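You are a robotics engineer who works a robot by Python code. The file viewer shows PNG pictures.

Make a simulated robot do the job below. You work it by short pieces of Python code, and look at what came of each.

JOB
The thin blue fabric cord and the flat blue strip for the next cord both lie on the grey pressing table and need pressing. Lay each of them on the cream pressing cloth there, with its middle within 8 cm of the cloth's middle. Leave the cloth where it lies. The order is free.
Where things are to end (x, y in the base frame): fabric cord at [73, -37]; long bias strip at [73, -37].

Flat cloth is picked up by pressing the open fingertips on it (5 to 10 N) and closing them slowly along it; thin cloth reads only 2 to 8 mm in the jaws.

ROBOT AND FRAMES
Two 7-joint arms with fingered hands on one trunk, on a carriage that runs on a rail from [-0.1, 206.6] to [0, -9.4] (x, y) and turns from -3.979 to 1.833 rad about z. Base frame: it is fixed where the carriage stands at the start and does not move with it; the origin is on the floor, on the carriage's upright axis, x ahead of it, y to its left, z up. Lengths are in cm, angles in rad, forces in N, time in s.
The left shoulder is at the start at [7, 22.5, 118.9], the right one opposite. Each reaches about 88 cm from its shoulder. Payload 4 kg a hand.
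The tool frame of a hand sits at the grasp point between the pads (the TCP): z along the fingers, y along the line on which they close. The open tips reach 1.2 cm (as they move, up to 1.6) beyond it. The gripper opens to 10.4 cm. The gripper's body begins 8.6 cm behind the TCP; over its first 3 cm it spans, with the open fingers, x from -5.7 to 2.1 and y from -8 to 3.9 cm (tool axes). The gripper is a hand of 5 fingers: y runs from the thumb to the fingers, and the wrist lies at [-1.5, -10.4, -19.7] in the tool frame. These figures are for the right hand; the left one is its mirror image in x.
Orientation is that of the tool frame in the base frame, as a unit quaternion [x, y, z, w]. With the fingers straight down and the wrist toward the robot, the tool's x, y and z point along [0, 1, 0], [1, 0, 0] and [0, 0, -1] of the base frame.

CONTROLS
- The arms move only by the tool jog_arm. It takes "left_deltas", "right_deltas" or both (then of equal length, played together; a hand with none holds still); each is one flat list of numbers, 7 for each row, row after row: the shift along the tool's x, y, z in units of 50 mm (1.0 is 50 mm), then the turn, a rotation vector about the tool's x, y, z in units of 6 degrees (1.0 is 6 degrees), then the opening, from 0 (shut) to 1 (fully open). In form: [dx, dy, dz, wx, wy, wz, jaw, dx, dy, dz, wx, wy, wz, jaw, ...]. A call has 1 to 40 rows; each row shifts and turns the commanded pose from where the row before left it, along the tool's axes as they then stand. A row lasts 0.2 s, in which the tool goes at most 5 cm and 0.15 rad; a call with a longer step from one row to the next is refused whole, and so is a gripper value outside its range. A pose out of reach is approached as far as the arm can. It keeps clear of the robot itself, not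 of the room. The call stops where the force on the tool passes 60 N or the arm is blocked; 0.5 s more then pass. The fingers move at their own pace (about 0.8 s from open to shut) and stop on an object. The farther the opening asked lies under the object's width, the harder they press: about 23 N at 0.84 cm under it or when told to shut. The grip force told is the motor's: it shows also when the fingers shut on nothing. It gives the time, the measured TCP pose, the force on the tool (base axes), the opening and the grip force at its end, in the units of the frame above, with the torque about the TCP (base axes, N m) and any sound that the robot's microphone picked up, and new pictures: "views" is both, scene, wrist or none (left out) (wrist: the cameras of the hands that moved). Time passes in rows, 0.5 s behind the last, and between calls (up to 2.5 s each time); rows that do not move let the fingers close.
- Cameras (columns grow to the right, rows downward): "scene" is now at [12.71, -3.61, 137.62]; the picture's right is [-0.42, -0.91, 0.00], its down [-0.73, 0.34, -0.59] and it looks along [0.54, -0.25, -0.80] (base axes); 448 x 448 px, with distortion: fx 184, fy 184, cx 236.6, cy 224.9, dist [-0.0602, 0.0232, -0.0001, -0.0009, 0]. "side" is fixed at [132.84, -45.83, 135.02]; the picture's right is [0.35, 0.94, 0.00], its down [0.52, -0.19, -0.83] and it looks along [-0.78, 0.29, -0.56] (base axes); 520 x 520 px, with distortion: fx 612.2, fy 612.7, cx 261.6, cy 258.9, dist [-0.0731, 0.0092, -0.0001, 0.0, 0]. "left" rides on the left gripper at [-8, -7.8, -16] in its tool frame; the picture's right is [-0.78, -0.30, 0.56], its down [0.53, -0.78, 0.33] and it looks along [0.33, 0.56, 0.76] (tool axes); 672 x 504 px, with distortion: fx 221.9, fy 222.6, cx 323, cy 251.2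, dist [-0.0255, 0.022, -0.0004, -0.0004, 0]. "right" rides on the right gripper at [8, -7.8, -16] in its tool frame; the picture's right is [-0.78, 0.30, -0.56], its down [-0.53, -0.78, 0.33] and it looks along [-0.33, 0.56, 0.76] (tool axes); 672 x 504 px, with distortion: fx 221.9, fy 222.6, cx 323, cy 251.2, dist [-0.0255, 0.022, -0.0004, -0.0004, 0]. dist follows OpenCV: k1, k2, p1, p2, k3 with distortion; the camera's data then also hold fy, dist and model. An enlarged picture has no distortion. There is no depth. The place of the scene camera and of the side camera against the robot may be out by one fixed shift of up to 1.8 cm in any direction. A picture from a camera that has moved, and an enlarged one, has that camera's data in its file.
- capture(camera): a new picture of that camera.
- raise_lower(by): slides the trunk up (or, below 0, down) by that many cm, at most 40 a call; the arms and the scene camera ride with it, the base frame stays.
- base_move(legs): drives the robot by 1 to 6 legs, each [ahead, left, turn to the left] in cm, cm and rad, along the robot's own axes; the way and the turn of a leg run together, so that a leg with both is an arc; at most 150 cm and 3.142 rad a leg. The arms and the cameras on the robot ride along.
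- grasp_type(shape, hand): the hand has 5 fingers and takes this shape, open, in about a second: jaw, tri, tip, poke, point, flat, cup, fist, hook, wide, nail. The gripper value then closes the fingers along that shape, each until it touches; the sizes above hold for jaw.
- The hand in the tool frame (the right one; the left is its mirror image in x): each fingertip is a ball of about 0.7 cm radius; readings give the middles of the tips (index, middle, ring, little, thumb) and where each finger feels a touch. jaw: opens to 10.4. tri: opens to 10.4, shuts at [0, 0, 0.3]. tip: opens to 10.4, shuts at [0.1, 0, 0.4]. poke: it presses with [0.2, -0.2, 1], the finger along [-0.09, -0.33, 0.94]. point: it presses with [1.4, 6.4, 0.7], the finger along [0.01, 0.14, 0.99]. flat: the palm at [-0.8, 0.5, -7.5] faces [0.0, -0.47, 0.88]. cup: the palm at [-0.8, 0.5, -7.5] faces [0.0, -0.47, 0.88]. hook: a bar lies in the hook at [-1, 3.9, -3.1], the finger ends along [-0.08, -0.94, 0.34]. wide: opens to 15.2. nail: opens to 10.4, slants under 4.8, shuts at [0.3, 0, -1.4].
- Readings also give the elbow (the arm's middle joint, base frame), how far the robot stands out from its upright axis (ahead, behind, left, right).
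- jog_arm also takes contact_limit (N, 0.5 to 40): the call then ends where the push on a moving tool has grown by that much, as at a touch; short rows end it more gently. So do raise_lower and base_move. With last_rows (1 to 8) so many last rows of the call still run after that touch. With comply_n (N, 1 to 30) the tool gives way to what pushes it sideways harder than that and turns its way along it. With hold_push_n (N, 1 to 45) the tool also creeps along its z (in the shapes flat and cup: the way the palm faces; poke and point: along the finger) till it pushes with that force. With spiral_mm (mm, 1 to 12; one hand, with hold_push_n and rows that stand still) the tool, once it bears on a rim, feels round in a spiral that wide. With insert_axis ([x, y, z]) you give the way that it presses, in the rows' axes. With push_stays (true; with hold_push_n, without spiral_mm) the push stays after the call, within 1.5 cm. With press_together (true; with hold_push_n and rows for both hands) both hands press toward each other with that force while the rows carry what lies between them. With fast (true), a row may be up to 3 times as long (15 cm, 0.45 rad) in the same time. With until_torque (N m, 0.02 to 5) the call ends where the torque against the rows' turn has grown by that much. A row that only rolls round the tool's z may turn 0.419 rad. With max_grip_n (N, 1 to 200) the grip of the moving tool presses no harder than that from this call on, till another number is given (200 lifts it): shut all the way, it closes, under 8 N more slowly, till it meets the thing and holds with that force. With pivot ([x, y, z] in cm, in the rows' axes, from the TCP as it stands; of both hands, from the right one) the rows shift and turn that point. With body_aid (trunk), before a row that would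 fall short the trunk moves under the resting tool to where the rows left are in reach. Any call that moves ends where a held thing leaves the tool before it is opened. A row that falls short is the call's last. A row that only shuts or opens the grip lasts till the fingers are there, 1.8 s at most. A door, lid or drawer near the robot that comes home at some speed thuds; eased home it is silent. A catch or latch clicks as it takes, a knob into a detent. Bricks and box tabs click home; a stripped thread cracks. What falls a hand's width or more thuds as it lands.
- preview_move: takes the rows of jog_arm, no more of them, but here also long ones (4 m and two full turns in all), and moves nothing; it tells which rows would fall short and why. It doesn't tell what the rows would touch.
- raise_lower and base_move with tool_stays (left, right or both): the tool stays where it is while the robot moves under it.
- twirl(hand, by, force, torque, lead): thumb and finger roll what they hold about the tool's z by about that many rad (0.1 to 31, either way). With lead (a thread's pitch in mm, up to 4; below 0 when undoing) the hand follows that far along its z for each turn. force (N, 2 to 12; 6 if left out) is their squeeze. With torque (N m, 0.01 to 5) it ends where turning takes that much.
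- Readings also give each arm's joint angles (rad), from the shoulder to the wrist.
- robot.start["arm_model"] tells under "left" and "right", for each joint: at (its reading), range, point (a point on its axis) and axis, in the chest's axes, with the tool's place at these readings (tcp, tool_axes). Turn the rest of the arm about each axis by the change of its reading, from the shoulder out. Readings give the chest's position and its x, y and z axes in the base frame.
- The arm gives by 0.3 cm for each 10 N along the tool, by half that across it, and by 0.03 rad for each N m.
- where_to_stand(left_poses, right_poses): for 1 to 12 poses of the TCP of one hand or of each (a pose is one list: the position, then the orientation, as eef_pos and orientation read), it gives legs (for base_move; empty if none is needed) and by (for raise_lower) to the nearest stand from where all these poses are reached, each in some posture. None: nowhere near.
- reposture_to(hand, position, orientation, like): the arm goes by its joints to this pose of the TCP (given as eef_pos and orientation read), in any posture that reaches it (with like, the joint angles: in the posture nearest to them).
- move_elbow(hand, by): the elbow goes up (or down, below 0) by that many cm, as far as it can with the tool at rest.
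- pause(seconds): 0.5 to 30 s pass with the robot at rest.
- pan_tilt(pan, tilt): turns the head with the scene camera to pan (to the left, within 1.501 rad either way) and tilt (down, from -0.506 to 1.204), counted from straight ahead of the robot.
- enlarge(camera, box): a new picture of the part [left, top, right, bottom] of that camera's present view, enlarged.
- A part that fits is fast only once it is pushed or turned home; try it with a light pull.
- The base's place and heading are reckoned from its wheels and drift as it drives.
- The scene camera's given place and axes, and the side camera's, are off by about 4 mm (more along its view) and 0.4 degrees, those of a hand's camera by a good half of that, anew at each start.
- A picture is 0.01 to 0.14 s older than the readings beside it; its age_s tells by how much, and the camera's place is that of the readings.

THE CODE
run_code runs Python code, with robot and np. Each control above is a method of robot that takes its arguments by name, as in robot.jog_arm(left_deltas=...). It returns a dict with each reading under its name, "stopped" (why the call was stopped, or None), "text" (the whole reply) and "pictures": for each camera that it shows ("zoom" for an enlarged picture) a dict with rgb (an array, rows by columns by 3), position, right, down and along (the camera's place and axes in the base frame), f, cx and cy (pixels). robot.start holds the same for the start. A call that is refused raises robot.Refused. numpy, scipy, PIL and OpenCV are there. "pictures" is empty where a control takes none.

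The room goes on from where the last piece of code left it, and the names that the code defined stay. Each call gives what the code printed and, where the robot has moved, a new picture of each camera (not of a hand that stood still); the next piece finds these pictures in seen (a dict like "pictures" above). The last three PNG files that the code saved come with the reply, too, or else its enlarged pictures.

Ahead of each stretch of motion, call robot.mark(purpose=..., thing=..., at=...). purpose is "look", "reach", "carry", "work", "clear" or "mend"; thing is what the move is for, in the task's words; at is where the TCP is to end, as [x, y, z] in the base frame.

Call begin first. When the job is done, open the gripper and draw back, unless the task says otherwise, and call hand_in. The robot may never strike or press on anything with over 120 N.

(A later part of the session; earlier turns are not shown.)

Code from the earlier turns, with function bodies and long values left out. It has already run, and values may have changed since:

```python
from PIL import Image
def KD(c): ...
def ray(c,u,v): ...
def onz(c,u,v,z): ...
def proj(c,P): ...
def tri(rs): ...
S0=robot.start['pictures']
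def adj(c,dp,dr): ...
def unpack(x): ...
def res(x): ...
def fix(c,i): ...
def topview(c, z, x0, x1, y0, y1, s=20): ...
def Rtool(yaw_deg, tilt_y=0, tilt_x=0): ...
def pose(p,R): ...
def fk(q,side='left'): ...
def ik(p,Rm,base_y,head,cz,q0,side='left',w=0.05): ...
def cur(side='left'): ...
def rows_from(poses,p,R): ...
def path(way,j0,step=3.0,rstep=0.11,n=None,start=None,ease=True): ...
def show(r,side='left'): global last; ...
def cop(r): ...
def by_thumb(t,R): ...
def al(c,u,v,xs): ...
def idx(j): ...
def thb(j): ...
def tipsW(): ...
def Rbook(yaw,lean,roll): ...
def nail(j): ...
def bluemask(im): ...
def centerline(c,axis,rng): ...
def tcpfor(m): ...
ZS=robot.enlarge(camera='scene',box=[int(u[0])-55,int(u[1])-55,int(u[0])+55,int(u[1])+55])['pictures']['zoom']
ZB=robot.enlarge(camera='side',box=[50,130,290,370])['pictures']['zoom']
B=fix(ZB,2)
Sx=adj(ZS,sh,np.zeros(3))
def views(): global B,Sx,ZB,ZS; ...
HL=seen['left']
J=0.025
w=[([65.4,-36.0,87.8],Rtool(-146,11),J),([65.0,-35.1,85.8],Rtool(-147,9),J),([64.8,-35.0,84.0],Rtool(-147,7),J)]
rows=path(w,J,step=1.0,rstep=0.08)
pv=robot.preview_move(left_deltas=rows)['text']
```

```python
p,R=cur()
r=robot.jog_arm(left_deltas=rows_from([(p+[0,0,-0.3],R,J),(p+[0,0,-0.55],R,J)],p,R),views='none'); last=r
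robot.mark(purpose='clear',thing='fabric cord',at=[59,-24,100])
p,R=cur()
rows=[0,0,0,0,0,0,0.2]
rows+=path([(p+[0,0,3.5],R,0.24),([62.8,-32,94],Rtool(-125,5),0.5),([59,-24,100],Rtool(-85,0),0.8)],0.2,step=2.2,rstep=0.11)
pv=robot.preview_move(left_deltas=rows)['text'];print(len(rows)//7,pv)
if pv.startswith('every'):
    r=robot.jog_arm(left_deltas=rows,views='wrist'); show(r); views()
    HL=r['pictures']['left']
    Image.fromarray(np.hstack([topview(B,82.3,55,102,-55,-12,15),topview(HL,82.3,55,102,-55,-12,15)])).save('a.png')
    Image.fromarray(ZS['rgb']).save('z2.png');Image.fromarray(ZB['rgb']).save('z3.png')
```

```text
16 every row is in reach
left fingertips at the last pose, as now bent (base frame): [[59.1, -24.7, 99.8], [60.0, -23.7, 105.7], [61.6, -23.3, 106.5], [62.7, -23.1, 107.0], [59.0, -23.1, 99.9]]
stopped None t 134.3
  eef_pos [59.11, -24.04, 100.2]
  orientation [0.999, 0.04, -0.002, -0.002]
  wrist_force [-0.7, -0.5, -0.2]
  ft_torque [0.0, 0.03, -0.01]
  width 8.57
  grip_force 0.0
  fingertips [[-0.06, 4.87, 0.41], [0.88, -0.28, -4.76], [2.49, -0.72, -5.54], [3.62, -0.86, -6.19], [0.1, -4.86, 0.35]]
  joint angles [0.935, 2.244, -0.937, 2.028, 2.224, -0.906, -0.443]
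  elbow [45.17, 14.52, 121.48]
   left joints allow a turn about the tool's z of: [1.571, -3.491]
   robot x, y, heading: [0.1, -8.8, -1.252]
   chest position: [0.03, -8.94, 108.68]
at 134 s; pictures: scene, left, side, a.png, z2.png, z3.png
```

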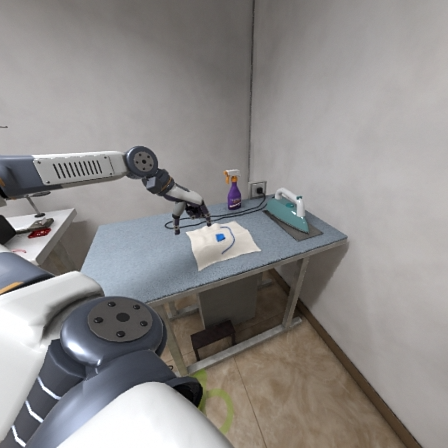

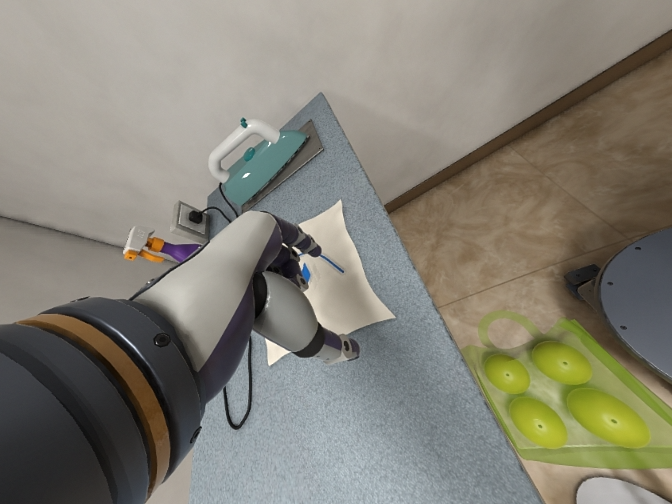

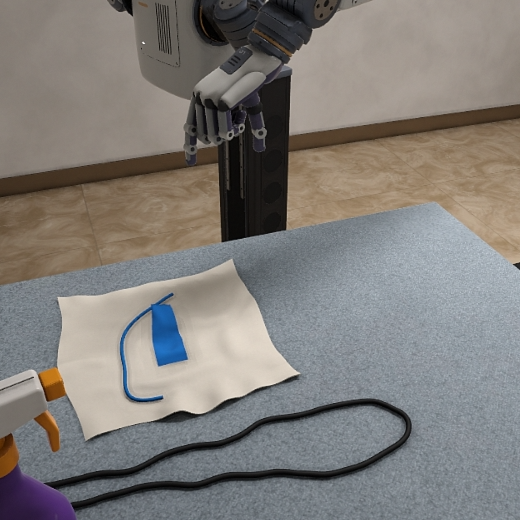

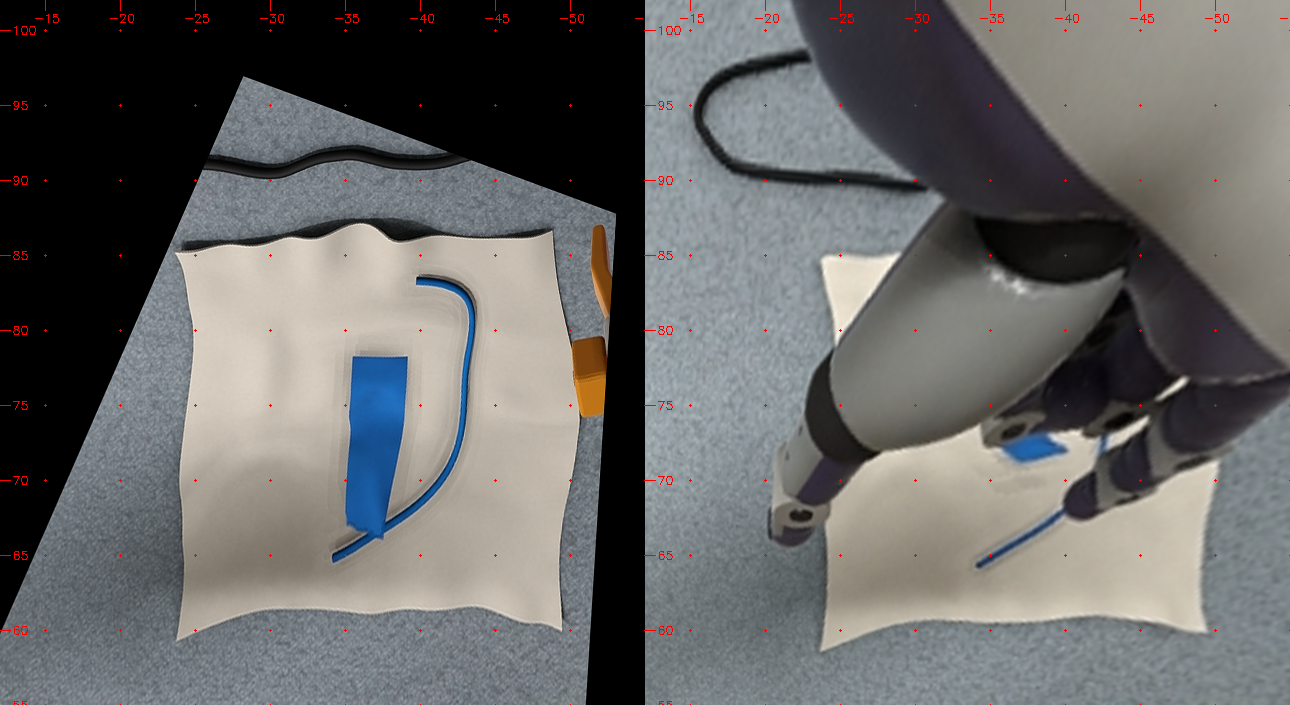

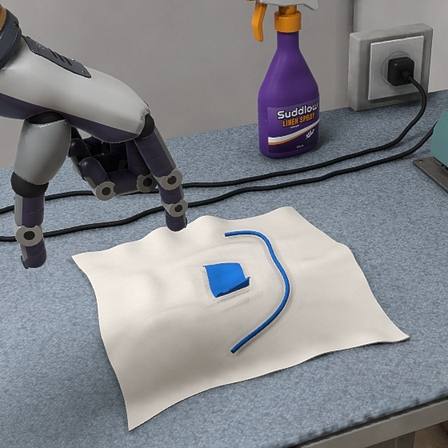

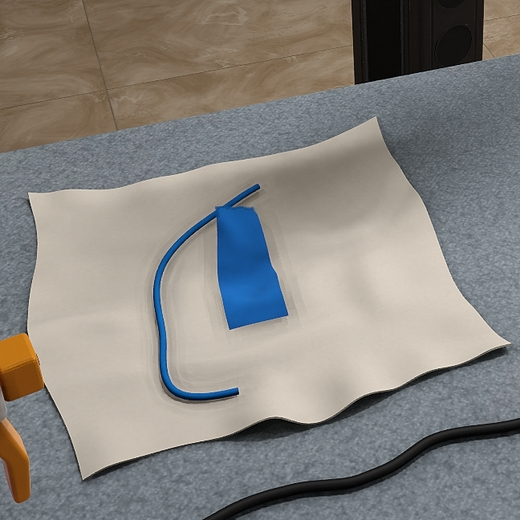

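```python
px=[(259,186),(235,198),(215,211),(190,232),(170,254),(159,280),(159,310),(163,340),(163,370),(170,389),(190,396),(215,395),(238,391)]
Q=np.array([onz(B,u,v,82.35)[:2] for u,v in px]); sL=np.r_[0,np.cumsum(np.linalg.norm(np.diff(Q,axis=0),axis=1))]
ss=np.linspace(0,sL[-1],101); Q=np.stack([np.interp(ss,sL,Q[:,i]) for i in (0,1)],1)
cc=np.array([onz(B,u,v,82.1)[:2] for u,v in [(28,193),(376,116),(510,345),(83,479)]]); s0c=fix(S0['side'],2)
c0=np.array([onz(s0c,u,v,82.1)[:2] for u,v in [(58,297),(232,259),(304,375),(83,441)]])
print('cloth corner shifts',np.linalg.norm(cc-c0,axis=1),'middle',cc.mean(0))
for nm,q in [('cord half length',Q[50]),('cord centroid',Q.mean(0)),('strip',np.mean([[77.8,-39.1],[78.2,-35.5],[70.2,-37.9],[70.2,-35.2]],0))]:
    print(nm,q,'to target',round(np.linalg.norm(q-[73,-37]),1),'to measured middle',round(np.linalg.norm(q-cc.mean(0)),1))
s1=robot.capture(camera='side')['pictures']['side']['rgb']
Image.fromarray(((S0['side']['rgb'][220:].astype(int)+s1[220:])//2).astype(np.uint8)).resize((1300,750),Image.BICUBIC).save('a.png')
```

```text
cloth corner shifts [0.1  0.18 0.46 0.28] middle [ 72.63 -36.37]
cord half length [ 73.48 -42.56] to target 5.6 to measured middle 6.2
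cord centroid [ 73.95 -40.83] to target 3.9 to measured middle 4.7
strip [ 74.1  -36.92] to target 1.1 to measured middle 1.6
at 134 s; pictures: a.png
```

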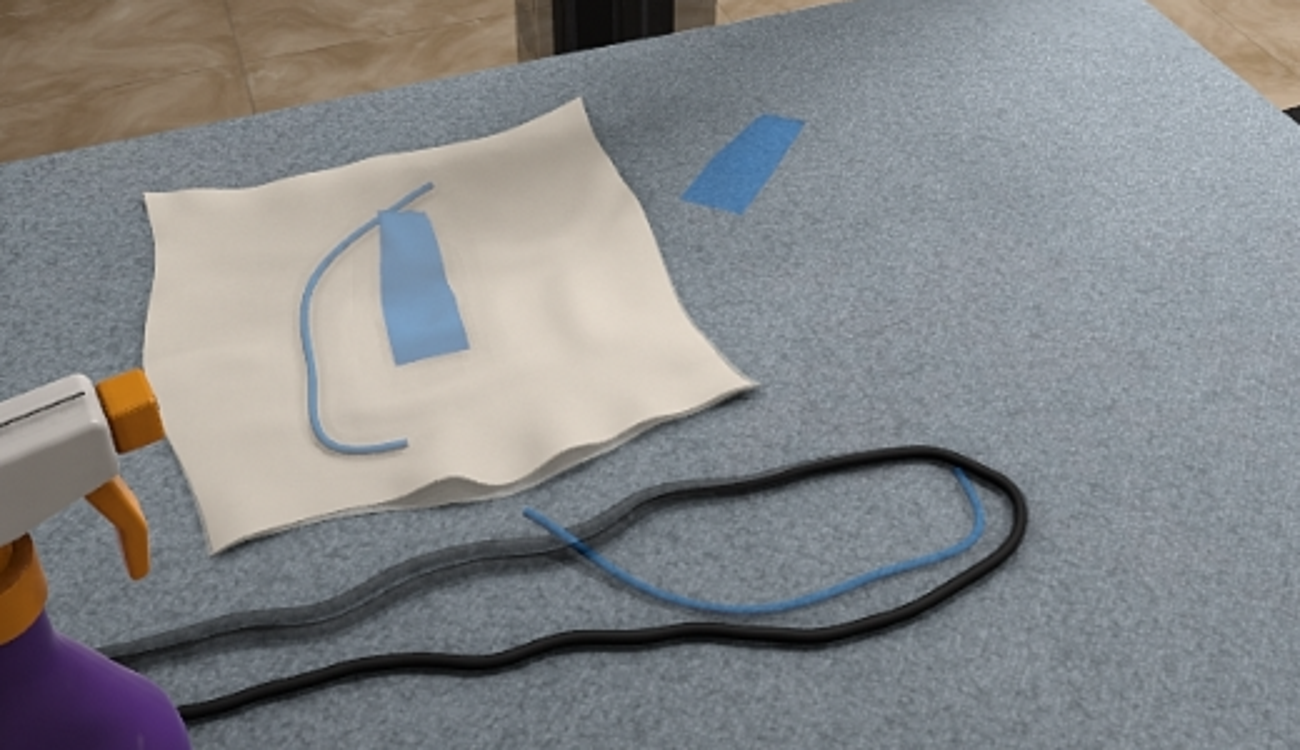

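Request:
hand_in()

```text
Handed in.
```

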